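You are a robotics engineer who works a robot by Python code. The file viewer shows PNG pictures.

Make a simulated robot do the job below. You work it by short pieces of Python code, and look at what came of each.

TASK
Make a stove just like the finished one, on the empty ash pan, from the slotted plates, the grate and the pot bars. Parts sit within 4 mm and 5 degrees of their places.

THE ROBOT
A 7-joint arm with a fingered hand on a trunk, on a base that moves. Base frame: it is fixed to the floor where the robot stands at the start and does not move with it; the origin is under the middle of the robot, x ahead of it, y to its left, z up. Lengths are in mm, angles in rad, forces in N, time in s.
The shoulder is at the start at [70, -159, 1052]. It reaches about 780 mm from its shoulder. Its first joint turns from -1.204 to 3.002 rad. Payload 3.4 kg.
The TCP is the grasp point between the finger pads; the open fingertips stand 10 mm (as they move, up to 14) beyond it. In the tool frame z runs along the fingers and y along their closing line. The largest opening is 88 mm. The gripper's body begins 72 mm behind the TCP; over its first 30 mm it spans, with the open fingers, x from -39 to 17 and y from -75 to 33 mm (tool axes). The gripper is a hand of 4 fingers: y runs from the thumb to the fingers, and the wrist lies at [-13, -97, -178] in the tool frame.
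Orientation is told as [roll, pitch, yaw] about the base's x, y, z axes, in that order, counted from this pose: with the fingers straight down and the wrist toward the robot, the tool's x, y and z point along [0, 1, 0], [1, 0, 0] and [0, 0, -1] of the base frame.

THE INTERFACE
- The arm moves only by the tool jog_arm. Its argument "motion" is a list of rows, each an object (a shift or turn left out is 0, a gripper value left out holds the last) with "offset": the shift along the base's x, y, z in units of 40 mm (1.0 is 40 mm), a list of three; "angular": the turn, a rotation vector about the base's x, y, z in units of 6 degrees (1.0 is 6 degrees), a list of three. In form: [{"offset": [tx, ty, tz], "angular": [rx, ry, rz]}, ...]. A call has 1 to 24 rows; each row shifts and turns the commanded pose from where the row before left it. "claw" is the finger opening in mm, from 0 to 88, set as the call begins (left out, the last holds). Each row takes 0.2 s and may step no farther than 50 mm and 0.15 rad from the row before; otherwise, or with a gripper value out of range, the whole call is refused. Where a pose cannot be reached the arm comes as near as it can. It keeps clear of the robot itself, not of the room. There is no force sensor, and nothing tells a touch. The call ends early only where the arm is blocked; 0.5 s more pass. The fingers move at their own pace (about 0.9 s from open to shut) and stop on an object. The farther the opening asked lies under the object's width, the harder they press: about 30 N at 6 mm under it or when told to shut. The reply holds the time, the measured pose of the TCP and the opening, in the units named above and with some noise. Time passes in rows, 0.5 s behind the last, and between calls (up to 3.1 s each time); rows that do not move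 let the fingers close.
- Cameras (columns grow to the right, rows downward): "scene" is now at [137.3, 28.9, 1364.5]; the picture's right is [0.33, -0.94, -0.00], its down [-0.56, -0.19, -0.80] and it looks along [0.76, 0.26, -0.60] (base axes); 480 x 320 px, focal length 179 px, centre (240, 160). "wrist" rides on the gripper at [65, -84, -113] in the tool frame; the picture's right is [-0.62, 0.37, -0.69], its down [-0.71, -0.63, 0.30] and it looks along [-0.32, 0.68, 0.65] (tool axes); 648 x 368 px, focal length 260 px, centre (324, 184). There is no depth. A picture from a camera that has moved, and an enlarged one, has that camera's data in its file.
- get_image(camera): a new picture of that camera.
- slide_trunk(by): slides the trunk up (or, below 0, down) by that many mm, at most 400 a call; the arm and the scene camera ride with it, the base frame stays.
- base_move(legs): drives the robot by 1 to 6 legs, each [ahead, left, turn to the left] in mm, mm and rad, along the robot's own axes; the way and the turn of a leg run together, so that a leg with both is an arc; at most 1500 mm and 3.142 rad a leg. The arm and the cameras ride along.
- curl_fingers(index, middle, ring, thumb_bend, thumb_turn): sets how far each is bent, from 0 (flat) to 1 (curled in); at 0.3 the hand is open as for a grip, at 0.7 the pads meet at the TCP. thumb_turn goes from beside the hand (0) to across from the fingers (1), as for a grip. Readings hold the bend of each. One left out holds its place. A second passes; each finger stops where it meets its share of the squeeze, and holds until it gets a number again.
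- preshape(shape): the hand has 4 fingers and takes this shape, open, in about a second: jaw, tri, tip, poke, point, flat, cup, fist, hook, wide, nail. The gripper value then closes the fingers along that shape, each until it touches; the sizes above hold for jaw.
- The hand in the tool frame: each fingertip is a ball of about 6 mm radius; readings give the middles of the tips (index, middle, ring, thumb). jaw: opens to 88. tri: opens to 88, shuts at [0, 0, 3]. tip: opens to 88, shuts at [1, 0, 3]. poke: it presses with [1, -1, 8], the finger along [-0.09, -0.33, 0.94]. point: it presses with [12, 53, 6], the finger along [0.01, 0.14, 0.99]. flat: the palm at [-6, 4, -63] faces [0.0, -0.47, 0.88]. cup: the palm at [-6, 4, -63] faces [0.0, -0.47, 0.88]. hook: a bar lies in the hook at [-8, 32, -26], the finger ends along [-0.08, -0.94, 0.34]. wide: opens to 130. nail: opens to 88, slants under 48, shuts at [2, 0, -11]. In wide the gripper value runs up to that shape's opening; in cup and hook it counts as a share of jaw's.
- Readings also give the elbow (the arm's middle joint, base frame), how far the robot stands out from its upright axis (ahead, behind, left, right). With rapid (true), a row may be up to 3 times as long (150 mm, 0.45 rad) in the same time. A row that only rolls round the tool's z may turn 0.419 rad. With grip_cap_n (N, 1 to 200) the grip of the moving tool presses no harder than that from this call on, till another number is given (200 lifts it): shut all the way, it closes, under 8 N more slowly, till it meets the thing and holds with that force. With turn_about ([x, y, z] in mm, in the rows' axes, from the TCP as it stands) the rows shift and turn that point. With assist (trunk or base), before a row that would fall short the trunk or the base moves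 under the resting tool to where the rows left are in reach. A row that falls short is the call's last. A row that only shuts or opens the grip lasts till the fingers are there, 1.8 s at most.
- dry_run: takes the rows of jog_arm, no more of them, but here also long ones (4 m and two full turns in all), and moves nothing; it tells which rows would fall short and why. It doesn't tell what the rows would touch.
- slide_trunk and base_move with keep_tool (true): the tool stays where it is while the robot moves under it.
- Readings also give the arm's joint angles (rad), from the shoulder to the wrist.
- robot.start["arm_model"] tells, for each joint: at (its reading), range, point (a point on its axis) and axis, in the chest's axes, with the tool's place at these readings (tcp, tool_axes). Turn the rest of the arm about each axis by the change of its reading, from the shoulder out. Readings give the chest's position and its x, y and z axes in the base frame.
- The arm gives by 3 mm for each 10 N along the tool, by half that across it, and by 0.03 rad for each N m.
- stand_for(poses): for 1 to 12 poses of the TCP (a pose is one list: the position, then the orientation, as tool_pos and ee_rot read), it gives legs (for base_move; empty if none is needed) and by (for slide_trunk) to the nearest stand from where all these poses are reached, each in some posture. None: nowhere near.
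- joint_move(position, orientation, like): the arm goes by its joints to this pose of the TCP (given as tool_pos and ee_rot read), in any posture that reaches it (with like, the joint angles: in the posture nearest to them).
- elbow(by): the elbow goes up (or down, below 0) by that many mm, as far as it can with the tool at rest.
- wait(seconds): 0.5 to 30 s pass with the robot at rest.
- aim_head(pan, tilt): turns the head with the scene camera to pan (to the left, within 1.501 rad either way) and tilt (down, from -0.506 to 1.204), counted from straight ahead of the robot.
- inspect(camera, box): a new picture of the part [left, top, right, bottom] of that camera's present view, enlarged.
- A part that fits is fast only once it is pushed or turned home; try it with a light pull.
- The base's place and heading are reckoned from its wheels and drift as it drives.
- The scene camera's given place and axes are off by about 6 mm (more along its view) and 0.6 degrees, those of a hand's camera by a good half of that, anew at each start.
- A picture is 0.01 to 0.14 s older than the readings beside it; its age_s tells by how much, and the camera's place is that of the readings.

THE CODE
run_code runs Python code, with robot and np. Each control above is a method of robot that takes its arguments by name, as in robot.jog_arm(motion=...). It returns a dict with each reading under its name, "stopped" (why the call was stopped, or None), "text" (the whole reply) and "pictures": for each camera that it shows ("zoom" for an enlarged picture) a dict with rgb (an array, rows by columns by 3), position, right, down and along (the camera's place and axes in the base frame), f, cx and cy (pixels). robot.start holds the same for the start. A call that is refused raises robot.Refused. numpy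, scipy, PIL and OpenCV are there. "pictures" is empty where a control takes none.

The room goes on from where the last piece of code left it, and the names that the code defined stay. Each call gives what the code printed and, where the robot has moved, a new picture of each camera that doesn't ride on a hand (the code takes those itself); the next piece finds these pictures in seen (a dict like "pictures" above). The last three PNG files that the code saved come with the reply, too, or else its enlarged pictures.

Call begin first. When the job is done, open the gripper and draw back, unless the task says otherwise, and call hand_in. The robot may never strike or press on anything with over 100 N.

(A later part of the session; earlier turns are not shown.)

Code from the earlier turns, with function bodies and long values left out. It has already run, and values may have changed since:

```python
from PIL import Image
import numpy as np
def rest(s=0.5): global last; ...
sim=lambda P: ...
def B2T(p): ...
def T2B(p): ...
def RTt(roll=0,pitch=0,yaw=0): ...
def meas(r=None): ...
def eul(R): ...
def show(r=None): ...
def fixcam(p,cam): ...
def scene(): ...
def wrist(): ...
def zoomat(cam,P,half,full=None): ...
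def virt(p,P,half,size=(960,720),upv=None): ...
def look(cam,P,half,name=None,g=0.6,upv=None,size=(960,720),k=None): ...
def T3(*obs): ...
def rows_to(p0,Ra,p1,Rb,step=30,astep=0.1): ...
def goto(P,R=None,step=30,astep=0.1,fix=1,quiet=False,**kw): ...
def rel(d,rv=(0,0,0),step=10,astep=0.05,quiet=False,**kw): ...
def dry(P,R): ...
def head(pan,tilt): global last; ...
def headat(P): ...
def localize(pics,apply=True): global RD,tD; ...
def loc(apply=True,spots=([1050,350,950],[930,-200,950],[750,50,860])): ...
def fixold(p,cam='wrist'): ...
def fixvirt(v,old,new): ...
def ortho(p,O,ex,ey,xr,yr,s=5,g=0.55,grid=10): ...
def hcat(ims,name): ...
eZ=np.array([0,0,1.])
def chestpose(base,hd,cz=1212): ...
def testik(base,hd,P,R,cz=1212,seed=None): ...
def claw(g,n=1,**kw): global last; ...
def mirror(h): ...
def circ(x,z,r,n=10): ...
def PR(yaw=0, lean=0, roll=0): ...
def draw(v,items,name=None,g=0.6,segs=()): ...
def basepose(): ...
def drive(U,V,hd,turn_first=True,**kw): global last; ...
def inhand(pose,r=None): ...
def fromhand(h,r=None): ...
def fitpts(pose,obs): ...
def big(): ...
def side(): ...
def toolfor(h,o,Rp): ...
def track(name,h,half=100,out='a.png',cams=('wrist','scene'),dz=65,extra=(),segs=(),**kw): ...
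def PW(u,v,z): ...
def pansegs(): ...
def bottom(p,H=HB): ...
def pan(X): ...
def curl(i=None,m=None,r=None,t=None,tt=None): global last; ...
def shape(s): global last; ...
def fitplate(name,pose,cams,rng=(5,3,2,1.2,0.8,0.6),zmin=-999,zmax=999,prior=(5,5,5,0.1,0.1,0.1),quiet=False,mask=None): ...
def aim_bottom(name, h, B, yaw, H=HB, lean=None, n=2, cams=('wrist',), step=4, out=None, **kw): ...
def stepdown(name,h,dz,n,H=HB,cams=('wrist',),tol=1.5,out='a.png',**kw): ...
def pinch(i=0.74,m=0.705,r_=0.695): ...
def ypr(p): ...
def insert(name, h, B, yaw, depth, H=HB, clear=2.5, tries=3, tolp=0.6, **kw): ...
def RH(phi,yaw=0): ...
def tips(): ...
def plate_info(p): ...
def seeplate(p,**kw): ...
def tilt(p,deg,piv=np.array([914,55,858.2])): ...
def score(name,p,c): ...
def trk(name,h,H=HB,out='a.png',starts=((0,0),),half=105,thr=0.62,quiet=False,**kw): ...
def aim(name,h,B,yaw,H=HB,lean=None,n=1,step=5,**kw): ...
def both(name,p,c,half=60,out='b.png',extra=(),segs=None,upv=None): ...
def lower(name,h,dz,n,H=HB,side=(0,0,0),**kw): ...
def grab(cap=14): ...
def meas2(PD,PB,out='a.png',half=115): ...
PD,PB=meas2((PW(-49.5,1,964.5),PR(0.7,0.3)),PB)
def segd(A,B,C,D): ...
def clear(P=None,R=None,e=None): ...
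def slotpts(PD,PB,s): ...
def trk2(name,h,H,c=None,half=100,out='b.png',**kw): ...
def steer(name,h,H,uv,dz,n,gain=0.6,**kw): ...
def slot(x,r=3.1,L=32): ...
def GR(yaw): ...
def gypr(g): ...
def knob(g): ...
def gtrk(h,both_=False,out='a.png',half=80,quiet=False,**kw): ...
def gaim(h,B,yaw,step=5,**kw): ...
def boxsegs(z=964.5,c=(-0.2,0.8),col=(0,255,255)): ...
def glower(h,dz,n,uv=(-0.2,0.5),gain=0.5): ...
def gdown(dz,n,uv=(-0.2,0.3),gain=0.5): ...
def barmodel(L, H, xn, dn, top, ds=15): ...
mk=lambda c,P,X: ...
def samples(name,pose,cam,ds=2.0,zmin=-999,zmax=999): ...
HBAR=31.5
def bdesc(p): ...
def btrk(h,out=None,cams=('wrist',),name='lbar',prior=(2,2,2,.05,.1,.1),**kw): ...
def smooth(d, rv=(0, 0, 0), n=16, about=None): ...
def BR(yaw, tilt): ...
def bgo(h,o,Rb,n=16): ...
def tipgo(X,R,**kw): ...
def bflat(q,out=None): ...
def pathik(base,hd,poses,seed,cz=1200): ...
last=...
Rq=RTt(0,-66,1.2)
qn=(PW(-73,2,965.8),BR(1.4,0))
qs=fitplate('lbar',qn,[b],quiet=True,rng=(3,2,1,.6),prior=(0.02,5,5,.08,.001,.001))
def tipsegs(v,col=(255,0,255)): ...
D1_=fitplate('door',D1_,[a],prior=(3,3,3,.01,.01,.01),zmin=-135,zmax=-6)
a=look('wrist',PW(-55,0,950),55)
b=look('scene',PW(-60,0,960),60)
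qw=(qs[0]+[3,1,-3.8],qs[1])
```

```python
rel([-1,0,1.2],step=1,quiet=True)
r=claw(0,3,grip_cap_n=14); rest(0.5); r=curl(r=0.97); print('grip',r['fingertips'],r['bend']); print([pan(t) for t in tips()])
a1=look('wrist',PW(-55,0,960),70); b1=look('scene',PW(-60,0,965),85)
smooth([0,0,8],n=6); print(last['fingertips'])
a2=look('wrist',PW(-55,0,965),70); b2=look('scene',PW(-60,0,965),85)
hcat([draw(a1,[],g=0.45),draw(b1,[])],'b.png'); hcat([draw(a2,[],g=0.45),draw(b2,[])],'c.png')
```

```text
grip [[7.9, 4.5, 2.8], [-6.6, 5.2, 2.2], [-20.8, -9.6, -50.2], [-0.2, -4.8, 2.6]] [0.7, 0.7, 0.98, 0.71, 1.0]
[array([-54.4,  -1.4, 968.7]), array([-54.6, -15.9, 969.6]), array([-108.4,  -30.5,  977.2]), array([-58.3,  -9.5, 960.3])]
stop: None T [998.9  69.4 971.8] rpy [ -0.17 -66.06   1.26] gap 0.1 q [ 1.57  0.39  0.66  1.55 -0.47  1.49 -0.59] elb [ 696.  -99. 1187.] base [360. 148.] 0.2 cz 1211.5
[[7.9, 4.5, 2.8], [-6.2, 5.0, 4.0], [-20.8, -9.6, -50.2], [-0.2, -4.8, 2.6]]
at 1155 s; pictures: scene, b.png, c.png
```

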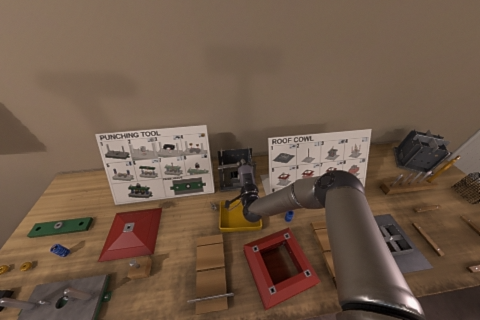

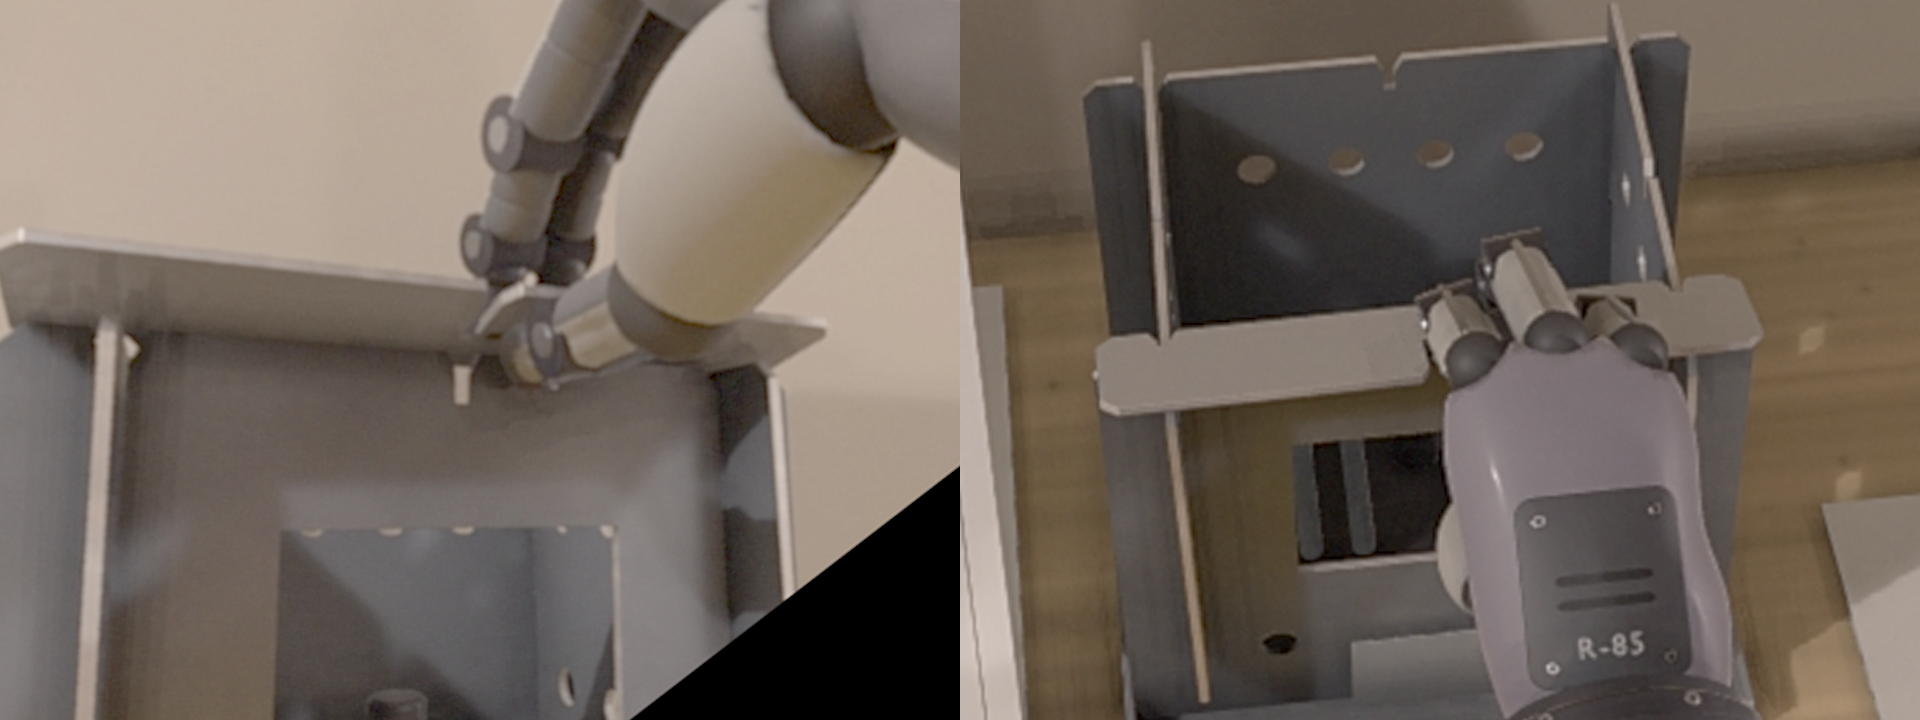

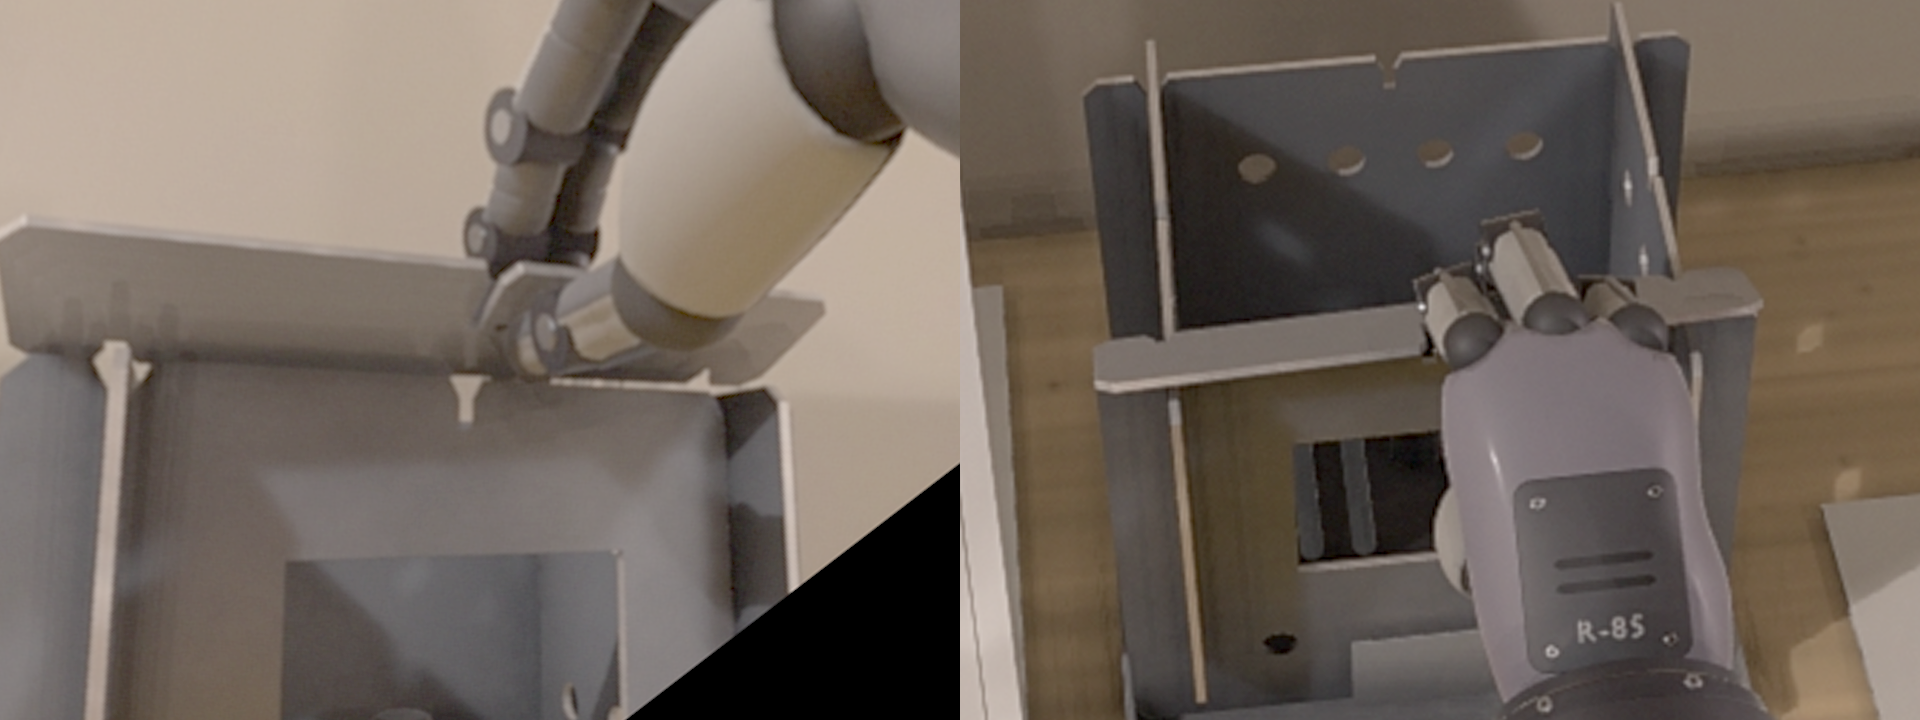

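```python
smooth([4,0,14],n=8); rest(0.5)
p,R=meas()
h0=(np.array([11.5,0.,-14.5]),RTt(0,0,0).T@PR(0,-5))
def btrk2(h,out='b.png',cams=('wrist','scene'),name='lbar',**kw):
    q,h=trk(name,h,H=HBAR,half=85,out=None,quiet=True,prior=(2,2,2,.05,.15,.1),thr=0.75,starts=((0,0),(-7,0),(7,0)))
    return btrk(h,out,cams,name,**kw)
q,hb=btrk2(h0); print(ypr(q),hb[0],last['fingertips'])
```

```text
stop: None T [1004.6   66.9  987.5] rpy [ -0.17 -66.06   1.26] gap 0.1 q [ 1.61  0.41  0.66  1.57 -0.45  1.47 -0.6 ] elb [ 695. -101. 1199.] base [360. 148.] 0.2 cz 1211.5
   [993.9  78.8 995.1] yaw 1.8 slope -1.0 face-tilt -28.7 score 0.85 tips [[3.1, -4.6, -15.3], [3.4, -18.8, -16.4], [-6.3, -12.6, -15.8]]
[  3.556 -61.253  -1.985] [ 12.432   2.576 -12.693] [[7.9, 4.5, 2.8], [-6.2, 5.0, 4.0], [-20.8, -9.6, -50.2], [-0.2, -4.8, 2.6]]
at 1158 s; pictures: scene, b.png
```

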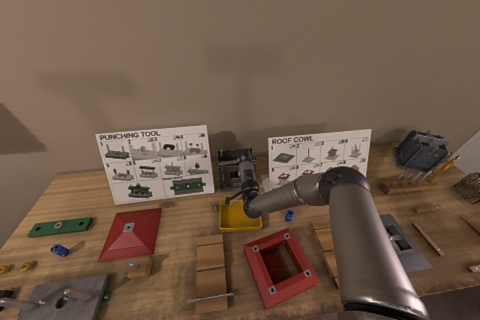

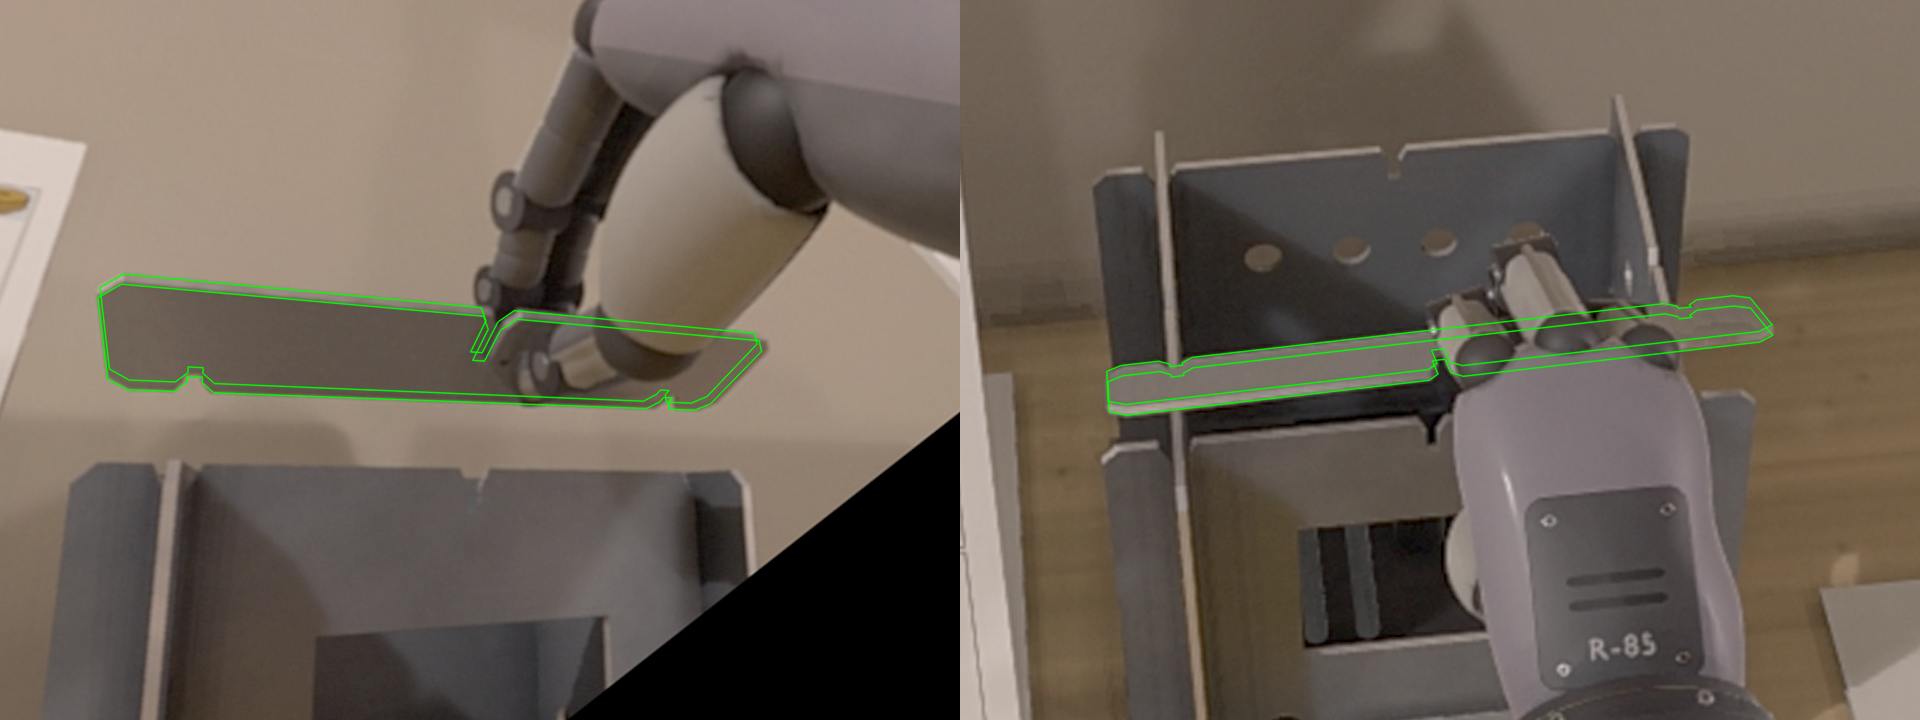

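```python
P,R=toolfor(hb,PW(-30,1,1004),PR(0.9,-30)); print(dry(P,R))
bgo(hb,PW(-30,1,1004),PR(0.9,-30),n=18); q,hb=btrk(hb); clear()
bgo(hb,PW(-0.5,1,1008),PR(0.8,0),n=18); rest(0.5); clear()
headat(PW(0,0,960))
q,hb=btrk(hb,'b.png',cams=('wrist','scene')); print(pan(q[0]),ypr(q),hb[0])
```

```text
every row is in reach
stop: None T [1033.1   68.6  993.1] rpy [  0.92 -35.07  -0.57] gap 0.1 q [ 1.87  0.43  0.71  1.58  0.14  0.87 -0.88] elb [ 688. -108. 1267.] base [360. 148.] 0.2 cz 1208.8
   [1025.9   81.7 1003.3] yaw 1.1 slope 0.1 face-tilt -56.2 score 0.80 tips [[4.9, -5.5, -15.0], [5.1, -19.6, -16.2], [-4.6, -13.4, -15.0]]
  wrist [ 851.   55. 1083.] elb [ 688. -108. 1267.] forearm-board [189, 168, 314, 282] cam-board [210, 185, 246, 192] cam [ 869.  133. 1034.]
stop: None T [1058.1   66.5  992.3] rpy [-0.46 -1.03 -0.4 ] gap 0.1 q [ 1.87  0.21  0.7   0.98  1.79  0.61 -2.31] elb [ 701.  -49. 1272.] base [360. 148.] 0.2 cz 1212.7
  wrist [ 958.   55. 1169.] elb [ 701.  -49. 1272.] forearm-board [136, 136, 238, 238] cam-board [174, 173, 173, 162] cam [ 944.  133. 1117.]
   [1057.    80.7 1009. ] yaw 1.3 slope 0.3 face-tilt -85.6 score 0.85 tips [[6.9, -6.7, -18.8], [7.1, -20.8, -19.8], [-2.6, -14.5, -19.4]]
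[  -1.5    1.1 1009. ] [1.28  4.36  0.268] [ 14.242  -0.847 -16.644]
at 1167 s; pictures: scene, b.png
```

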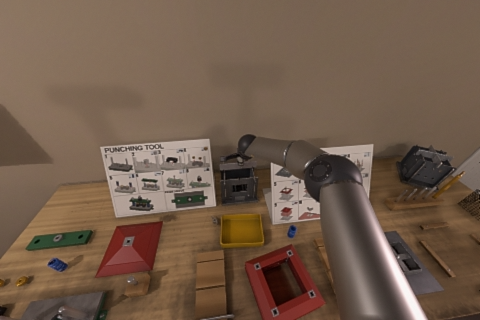

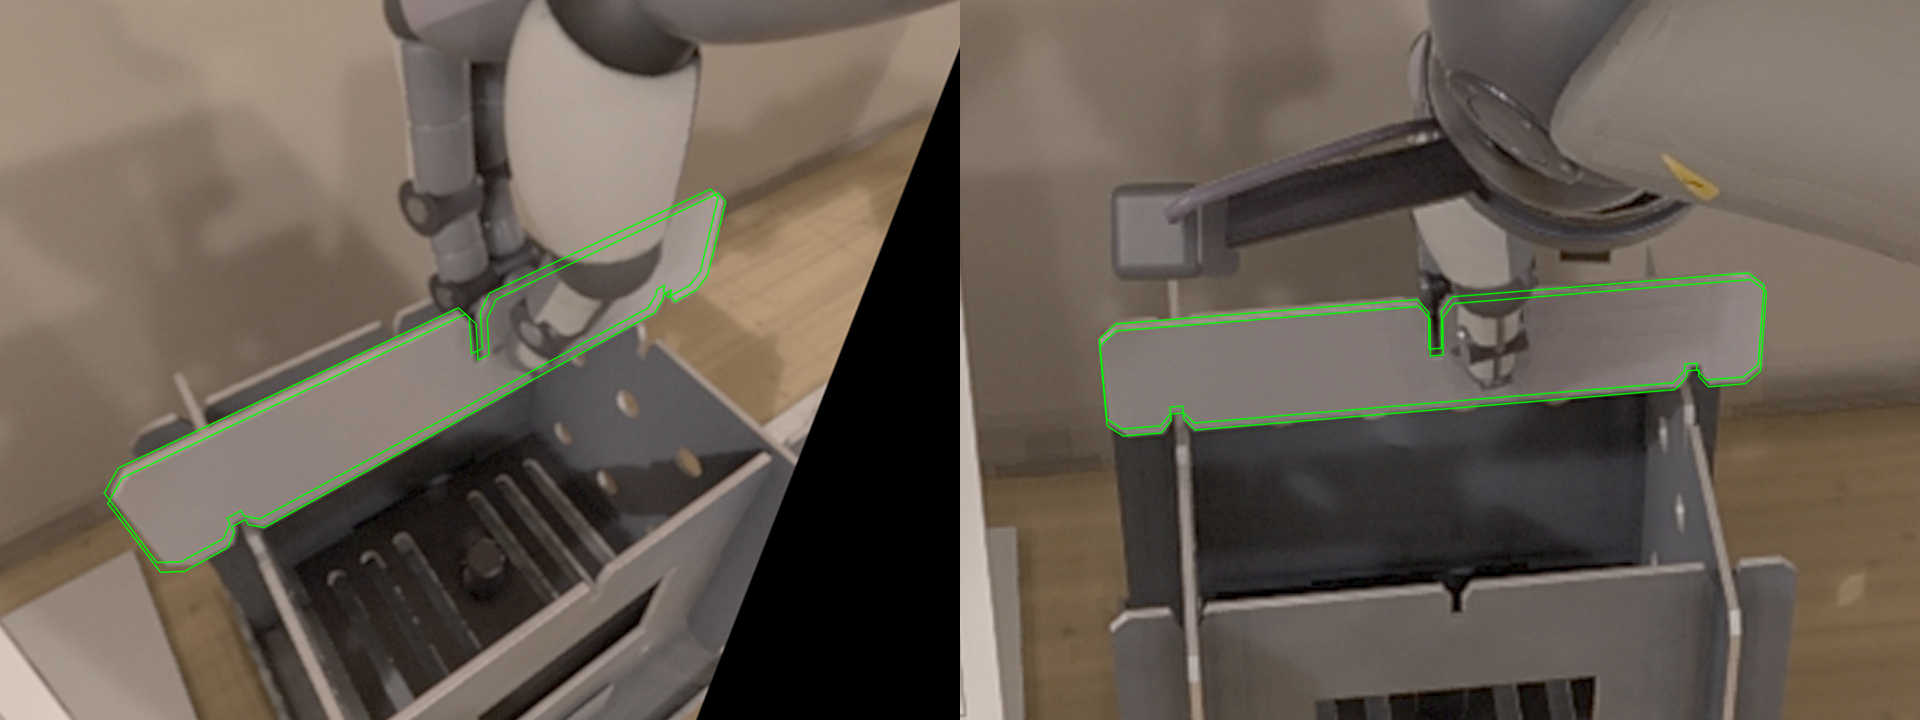

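```python
PLs=(PW(-0.3,62.4,964.5),PR(89.8,0)); PRs=(PW(-0.3,-60.7,964.5),PR(89.7,0))
def ends(q,out='b.png',half=20,name='lbar',ov=True,z=966):
    W=Image.new('RGB',(1920,1200))
    a=look('wrist',PW(0,0,z),85); 
    for i,v in enumerate((62.4,-60.7)):
        for j,cam in enumerate(('wrist','scene')):
            w=look(cam,PW(0,v,z),half,size=(960,600))
            W.paste(draw(w,[(name,q,(0,255,0)),('side',PLs if v>0 else PRs,(255,255,0))] if ov else []),(i*960,j*600))
    W.save(out)
bt=bottom(q,HBAR)
smooth(PW(-0.3,0.9,969)-bt,rv=(-0.3,-4,-0.4),n=8,about=bt); rest(0.5)
q,hb=btrk(hb,None,cams=('wrist','scene')); print(pan(q[0]),pan(bottom(q,HBAR)),ypr(q),hb[0])
ends(q); ends(q,'c.png',ov=False)
```

```text
stop: None T [1061.5   67.8  986. ] rpy [-0.63 -5.21 -0.8 ] gap 0.1 q [ 1.89  0.19  0.62  1.05  1.67  0.5  -2.12] elb [ 702.  -44. 1279.] base [360. 148.] 0.2 cz 1212.7
   [1061.8   80.3  999.6] yaw -0.3 slope -1.4 face-tilt -88.2 score 0.89 tips [[5.0, -4.2, -16.0], [5.5, -18.3, -17.4], [-4.3, -12.2, -17.0]]
[  3.3   0.6 999.6] [  2.7  -0.1 968.2] [-0.335  1.064 -1.422] [ 12.299   1.237 -13.618]
at 1170 s; pictures: scene, b.png, c.png
```

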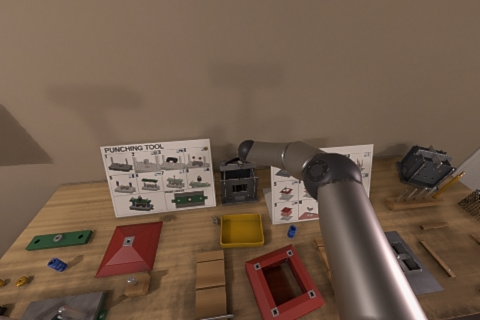

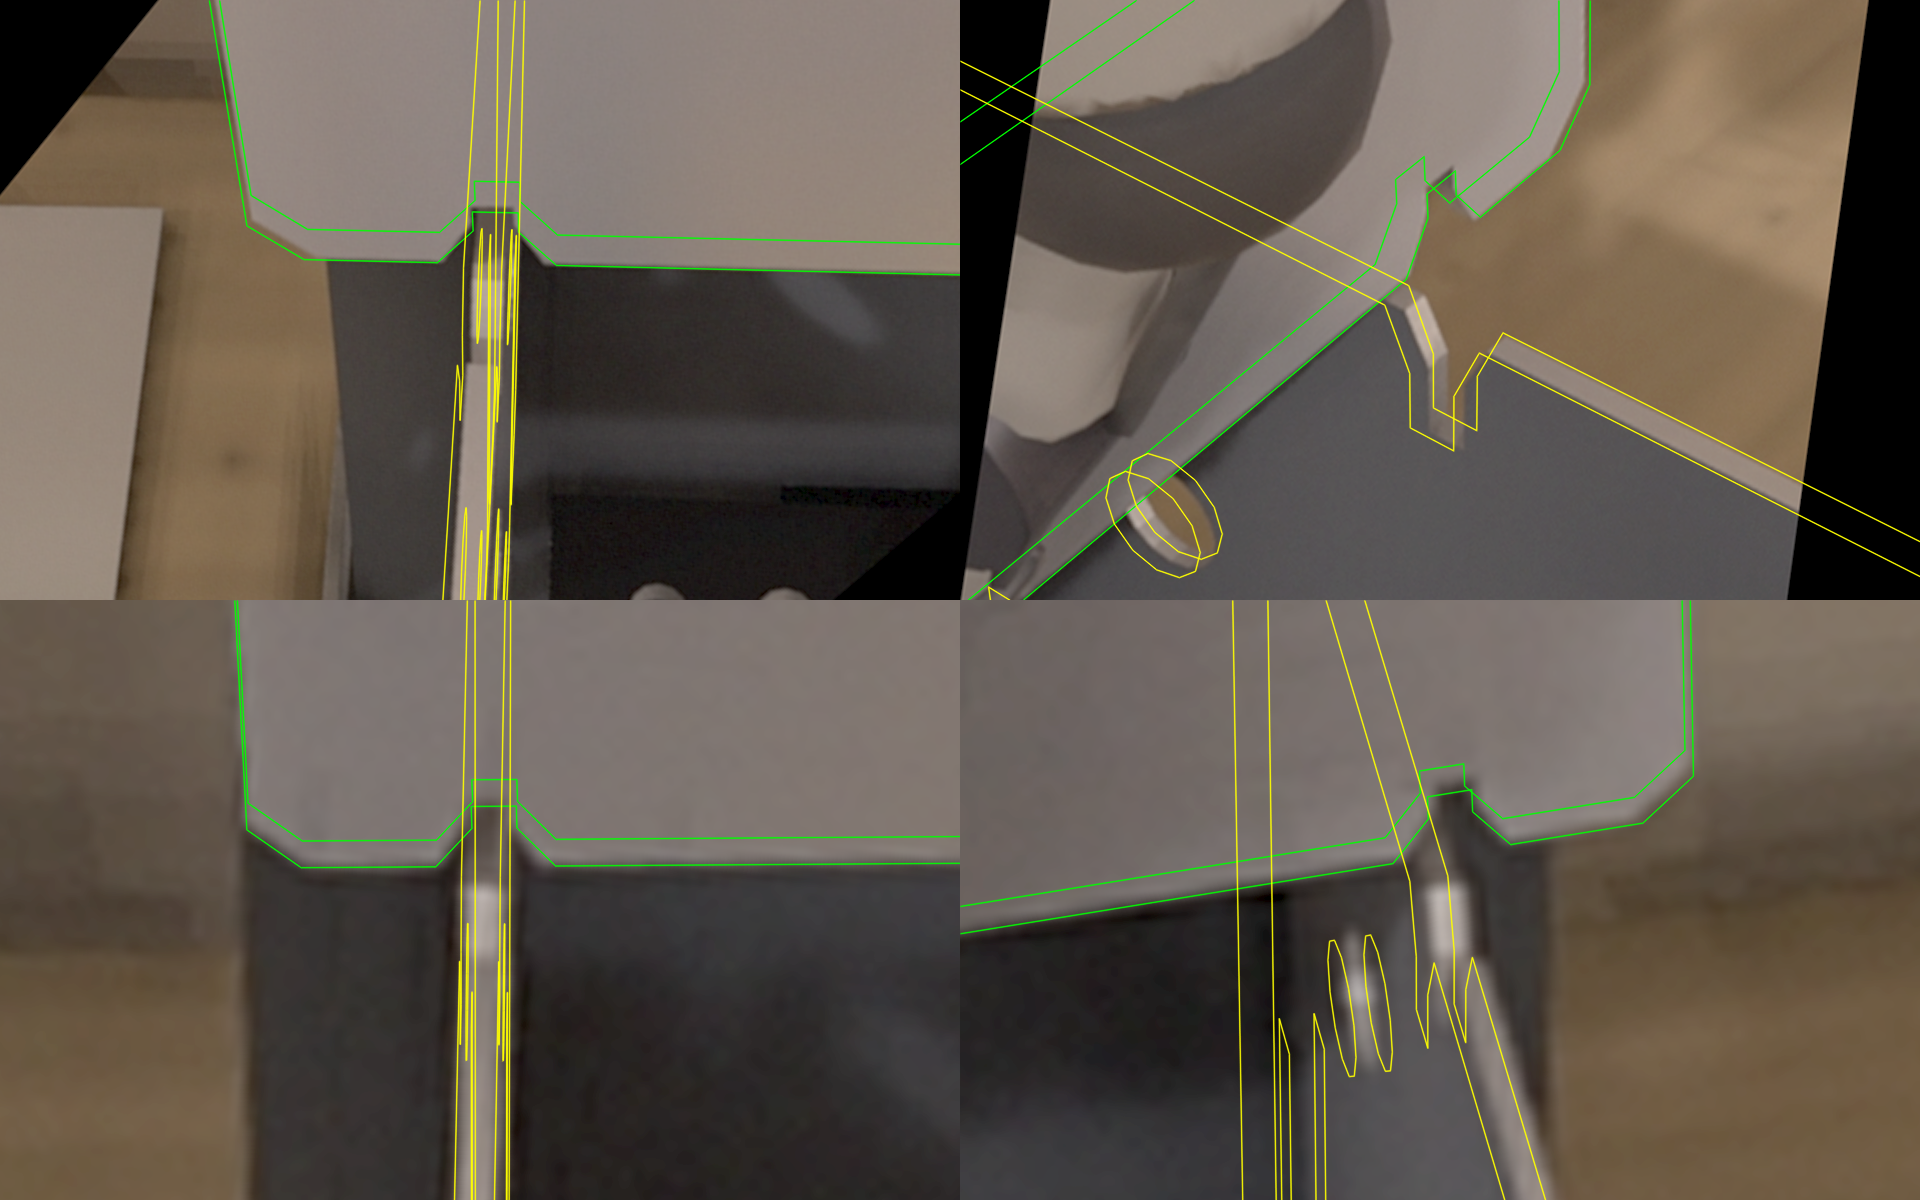

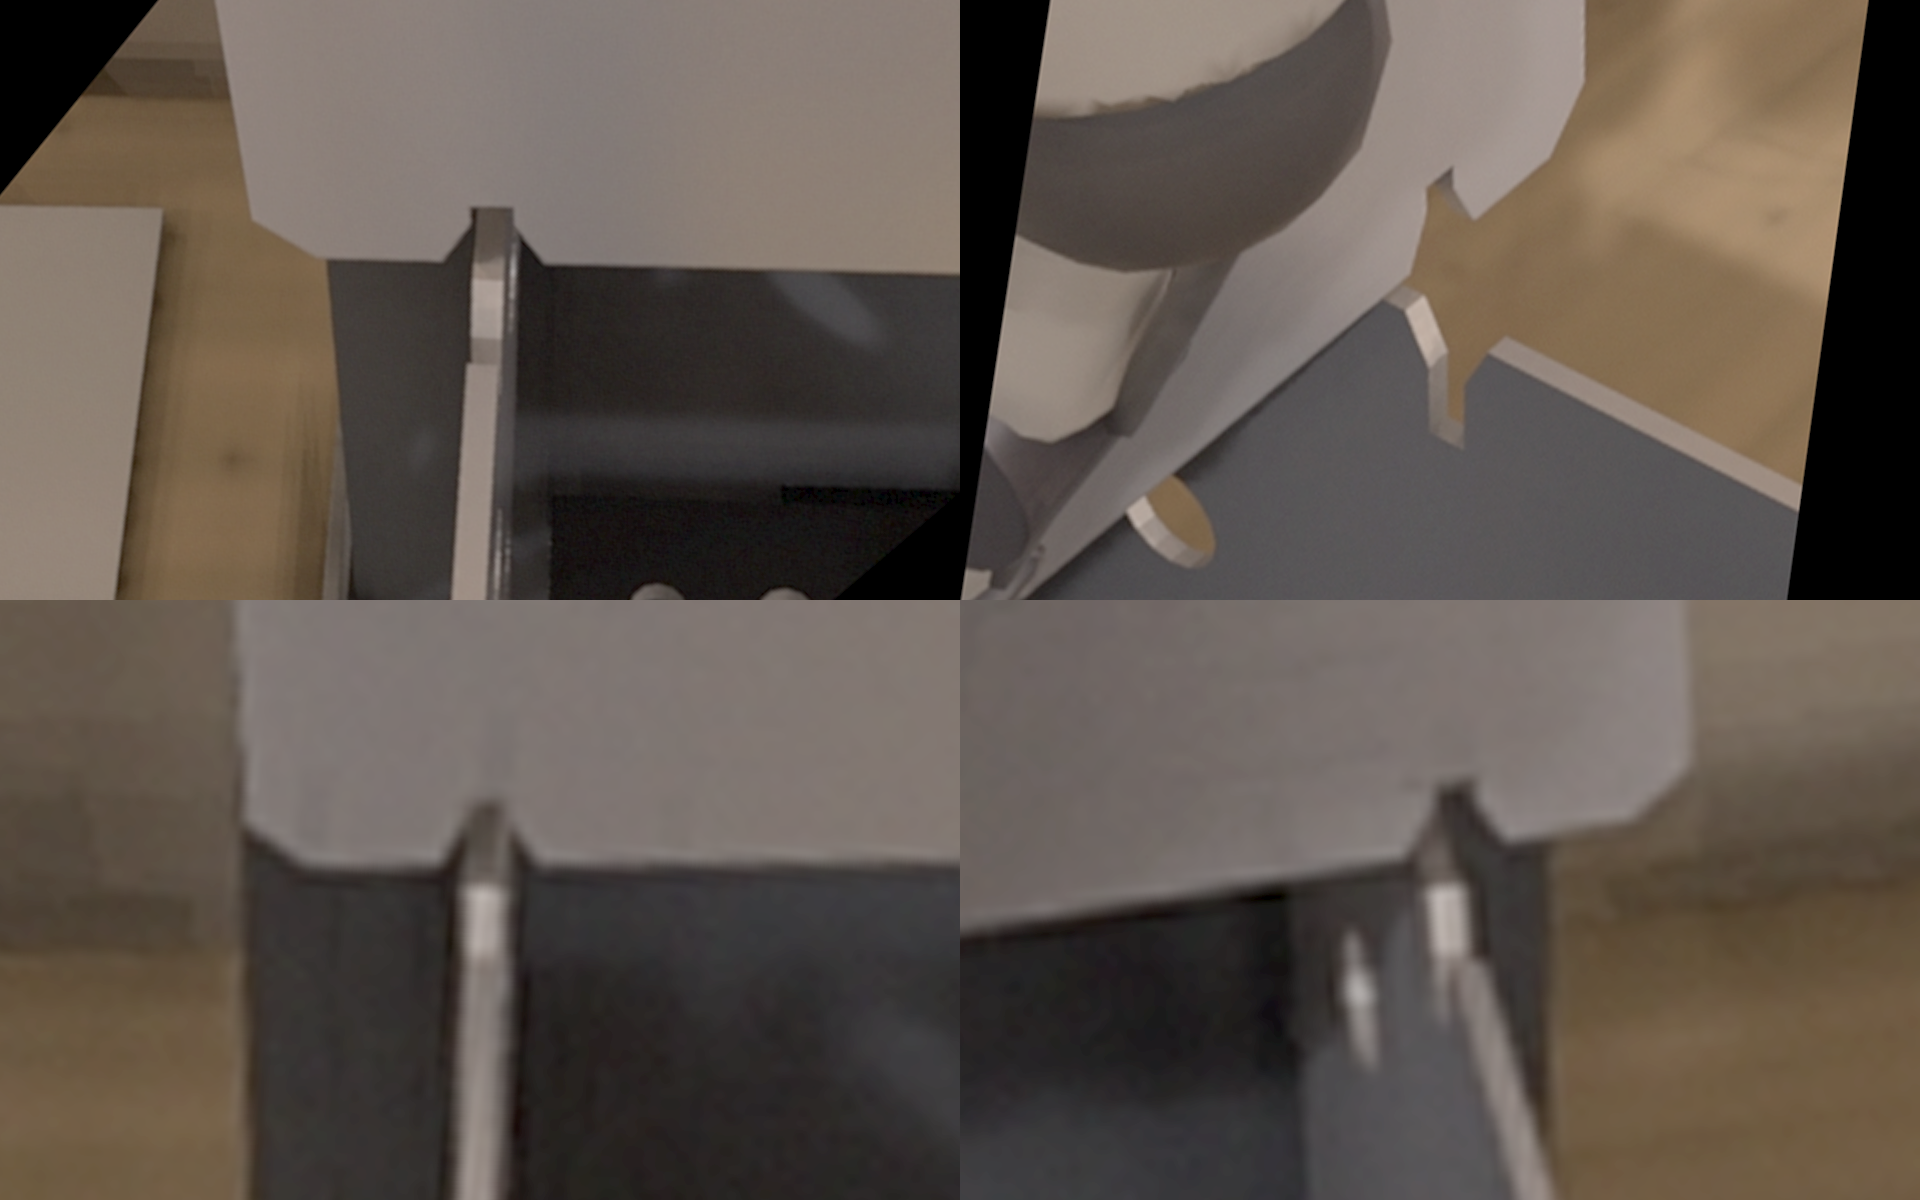

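```python
bt=bottom(q,HBAR)
smooth(PW(-0.6,0.5,966)-bt,rv=(1.4,-0.8,1.0),n=5,about=bt); rest(0.5)
q,hb=btrk(hb,None,cams=('wrist','scene')); print(pan(bottom(q,HBAR)),ypr(q),hb[0])
bt=bottom(q,HBAR); e=PW(-0.6,0.5,0)-bt; e[2]=0
rel(np.clip(e*0.7,-1.5,1.5)+[0,0,-5],step=1.5,quiet=True); rest(0.5)
q,hb=btrk(hb,None,cams=('wrist','scene')); print(pan(bottom(q,HBAR)),ypr(q),hb[0])
ends(q,'c.png',ov=False)
```

```text
stop: None T [1058.1   67.1  981.5] rpy [ 1.09 -5.56 -0.17] gap 0.1 q [ 1.9   0.21  0.6   1.09  1.64  0.46 -2.08] elb [ 698.  -49. 1280.] base [360. 148.] 0.2 cz 1212.7
   [1057.9   80.4  996.5] yaw 0.5 slope 0.2 face-tilt -89.5 score 0.90 tips [[5.0, -5.3, -17.1], [5.5, -19.4, -18.5], [-4.3, -13.3, -18.0]]
[ -0.8   0.9 965. ] [0.455 0.448 0.194] [ 13.462   1.266 -14.657]
   [1056.7   80.6  992.9] yaw 0.4 slope 0.1 face-tilt -89.3 score 0.90 tips [[5.3, -5.0, -15.8], [5.8, -19.1, -17.2], [-4.0, -13.0, -16.8]]
[ -2.2   1.  961.4] [0.447 0.709 0.068] [ 13.078   0.888 -13.448]
at 1173 s; pictures: scene, c.png
```

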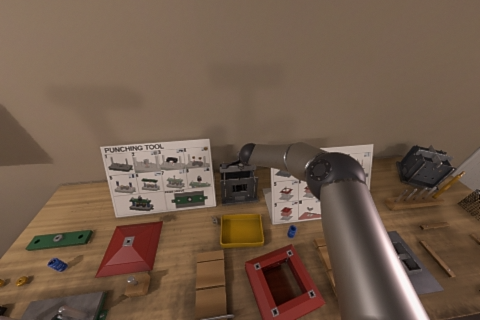

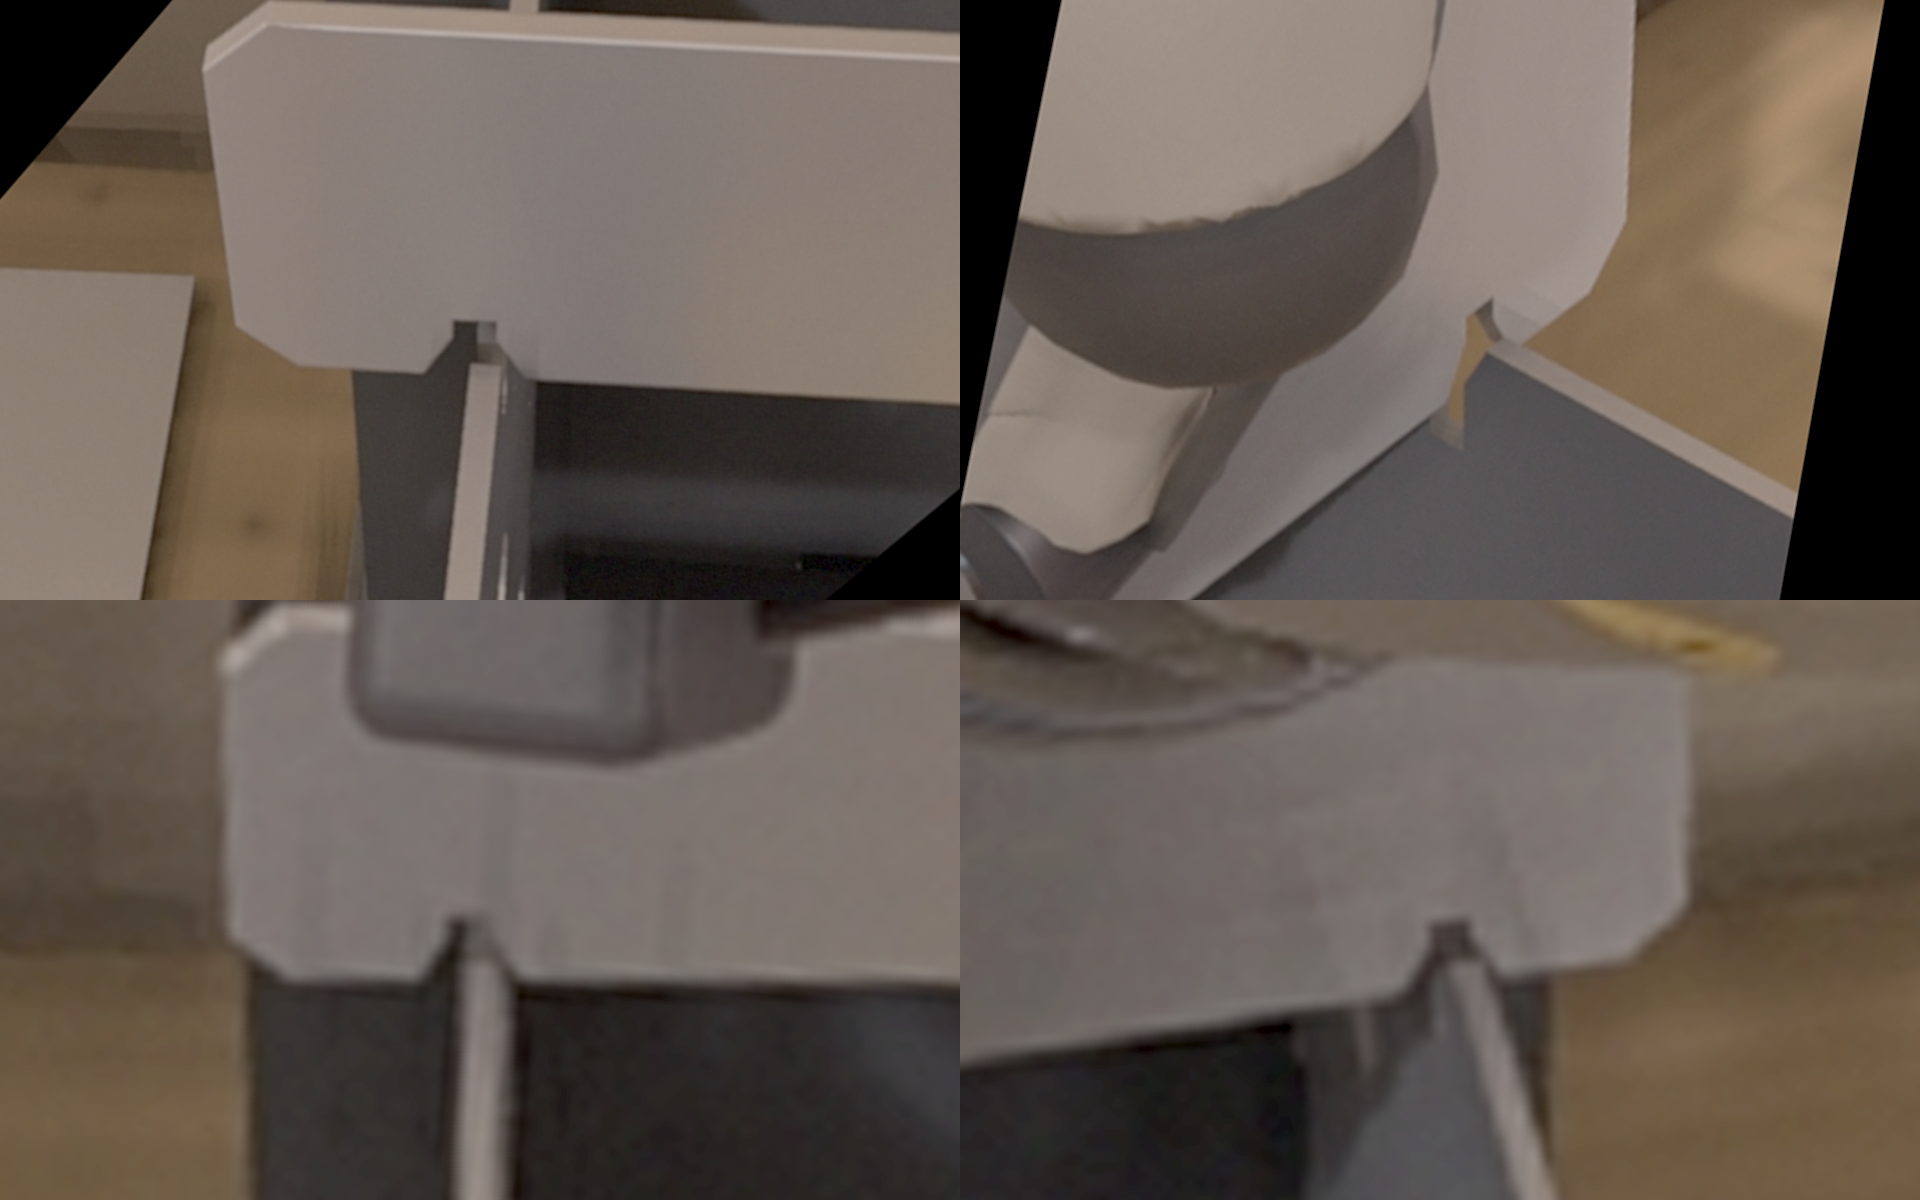

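```python
rel([0.8,-1.0,-3],step=1.2,quiet=True)
for k in range(5):
    z0=bottom(q,HBAR)[2]
    q,hb=btrk(hb,None,cams=('wrist','scene')); print(pan(bottom(q,HBAR)),ypr(q),hb[0],pan(meas()[0]))
    if z0-bottom(q,HBAR)[2]<1.0 or bottom(q,HBAR)[2]<948.5: break
    rel([0,0,-3],step=1.2,quiet=True)
ends(q,'c.png',ov=False)
```

```text
[1057.4   79.6  991. ] yaw 0.5 slope 0.2 face-tilt -89.5 score 0.90 tips [[5.3, -4.9, -16.9], [5.8, -19.0, -18.2], [-4.0, -12.9, -17.8]]
[ -1.3   0.2 959.5] [0.551 0.485 0.225] [ 12.944   0.918 -14.527] [ -0.8 -12.7 976.2]
   [1058.9   79.5  986. ] yaw 0.4 slope 0.0 face-tilt -89.0 score 0.90 tips [[5.0, -5.0, -16.4], [5.5, -19.1, -17.7], [-4.4, -13.0, -17.4]]
[ -0.2  -0.1 954.6] [0.388 1.039 0.015] [ 13.122   1.385 -13.96 ] [  0.2 -13.  971.8]
   [1056.6   80.5  985.7] yaw 1.4 slope 1.0 face-tilt -89.0 score 0.83 tips [[6.9, -5.1, -18.5], [7.1, -19.2, -19.6], [-2.6, -12.9, -19.1]]
[ -1.8   1.4 954.2] [ 1.42  -0.203  0.973] [ 12.792  -0.793 -16.257] [  0.3 -11.6 969.4]
at 1176 s; pictures: scene, c.png
```

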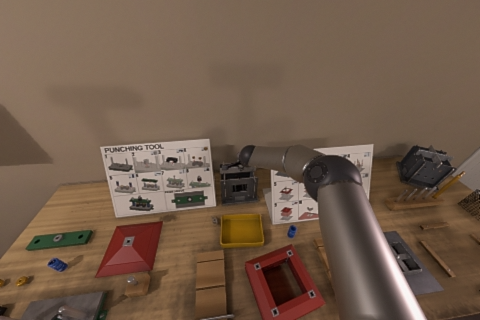

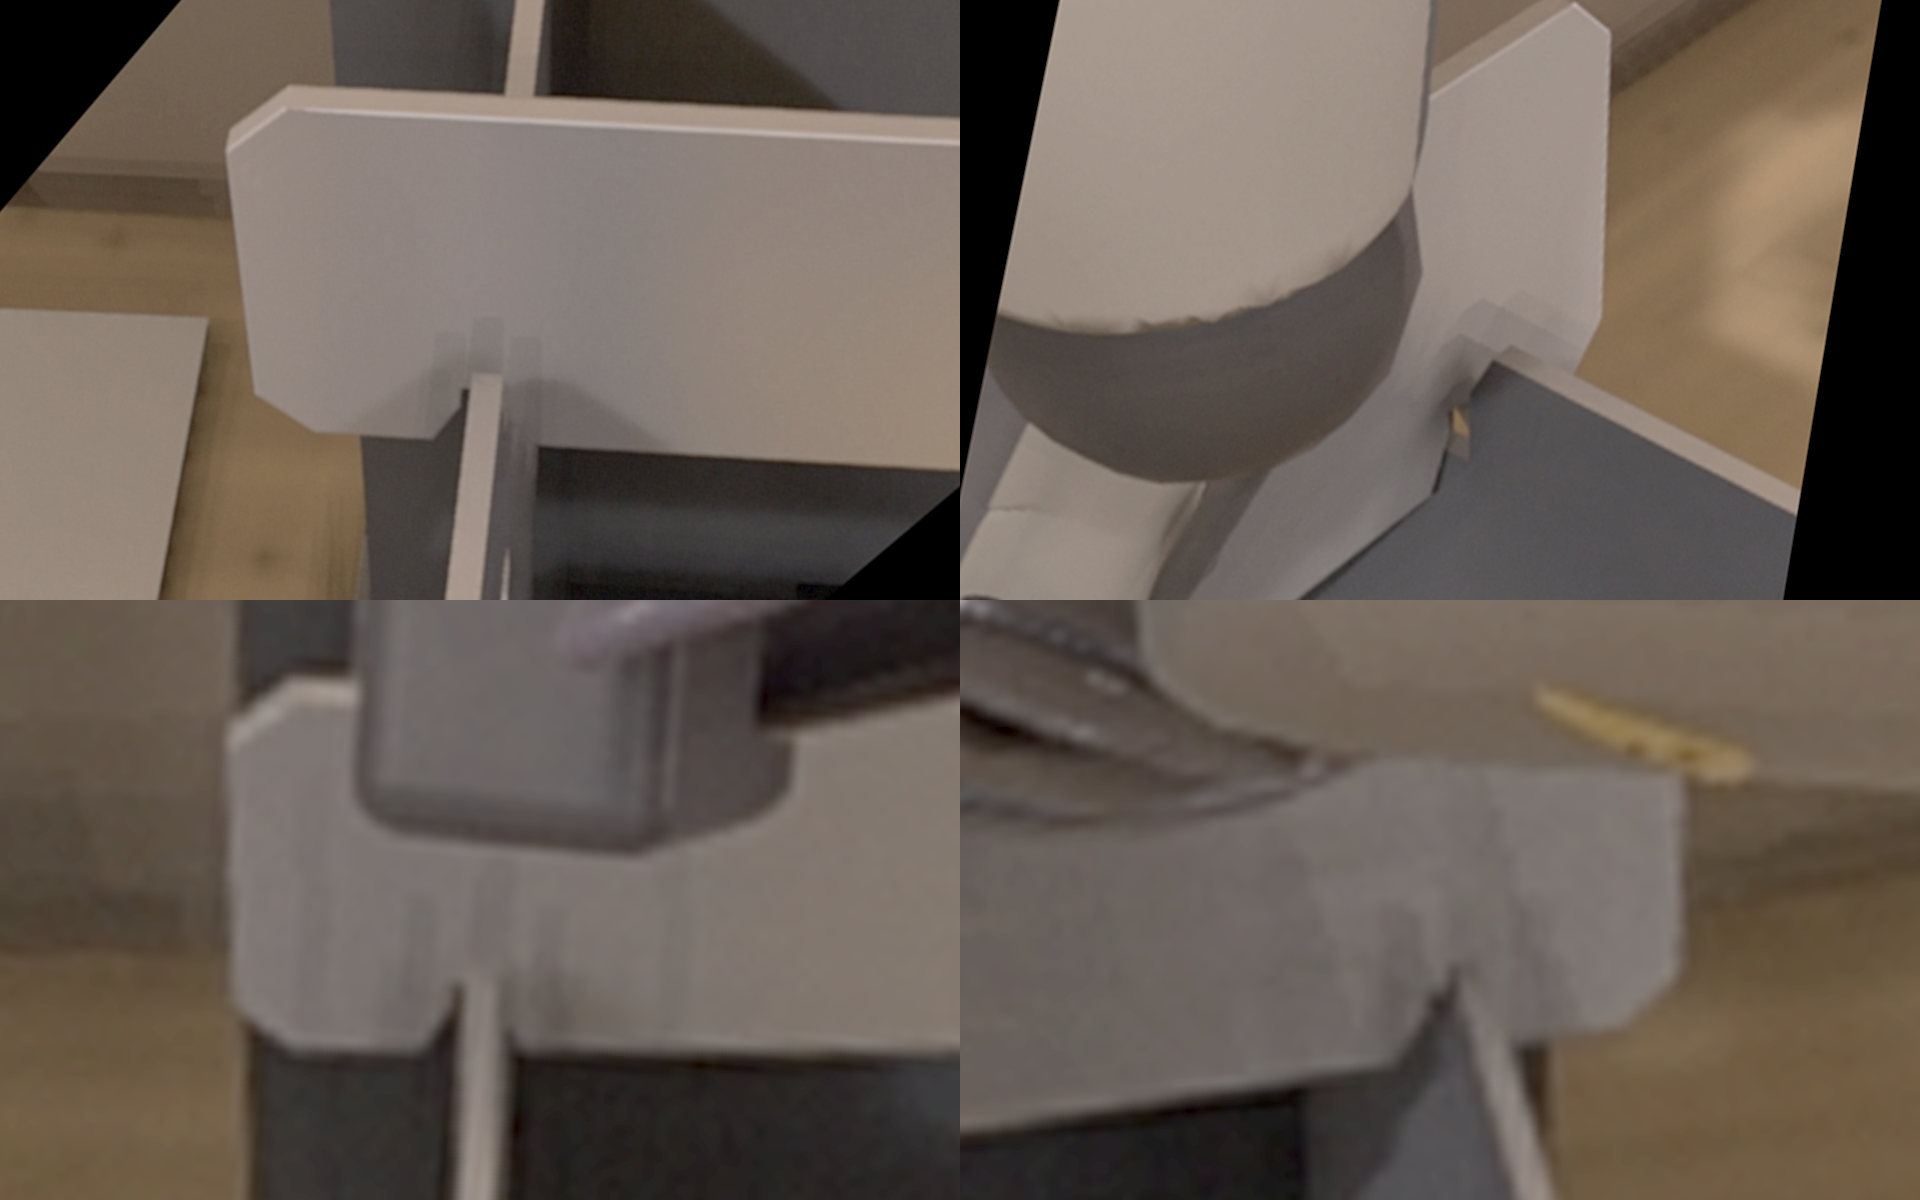

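```python
W=Image.new('RGB',(1920,960))
for k in range(3):
    rel([0,-0.2,-2],step=1,quiet=True); print(pan(meas()[0]),last['fingertips'])
    W.paste(draw(look('wrist',PW(0,-60.7,958),12,size=(640,480)),[]),(k*640,0))
    W.paste(draw(look('wrist',PW(0,62.4,958),12,size=(640,480)),[]),(k*640,480))
W.save('c.png')
q,hb=btrk(hb,None,cams=('wrist',)); print(pan(q[0]),pan(bottom(q,HBAR)),ypr(q),hb[0])
```

```text
[ -1.1 -13.3 965.8] [[7.9, 4.5, 2.8], [-6.2, 5.0, 4.0], [-20.8, -9.6, -50.2], [-0.2, -4.8, 2.6]]
[ -1.8 -13.  965. ] [[7.9, 4.5, 2.8], [-6.2, 5.0, 4.0], [-20.8, -9.6, -50.2], [-0.2, -4.8, 2.6]]
[ -1.7 -13.2 964.7] [[7.9, 4.5, 2.8], [-6.2, 5.0, 4.0], [-20.8, -9.6, -50.2], [0.1, -3.8, 1.8]]
   [1057.1   78.7  979.2] yaw 0.5 slope 0.2 face-tilt -88.5 score 0.89 tips [[5.0, -4.5, -16.5], [5.5, -18.6, -17.9], [-3.4, -12.2, -16.7]]
[ -1.4  -0.8 979.2] [ -2.2  -0.7 947.7] [0.544 1.449 0.249] [ 12.594   1.487 -14.187]
at 1179 s; pictures: scene, c.png
```

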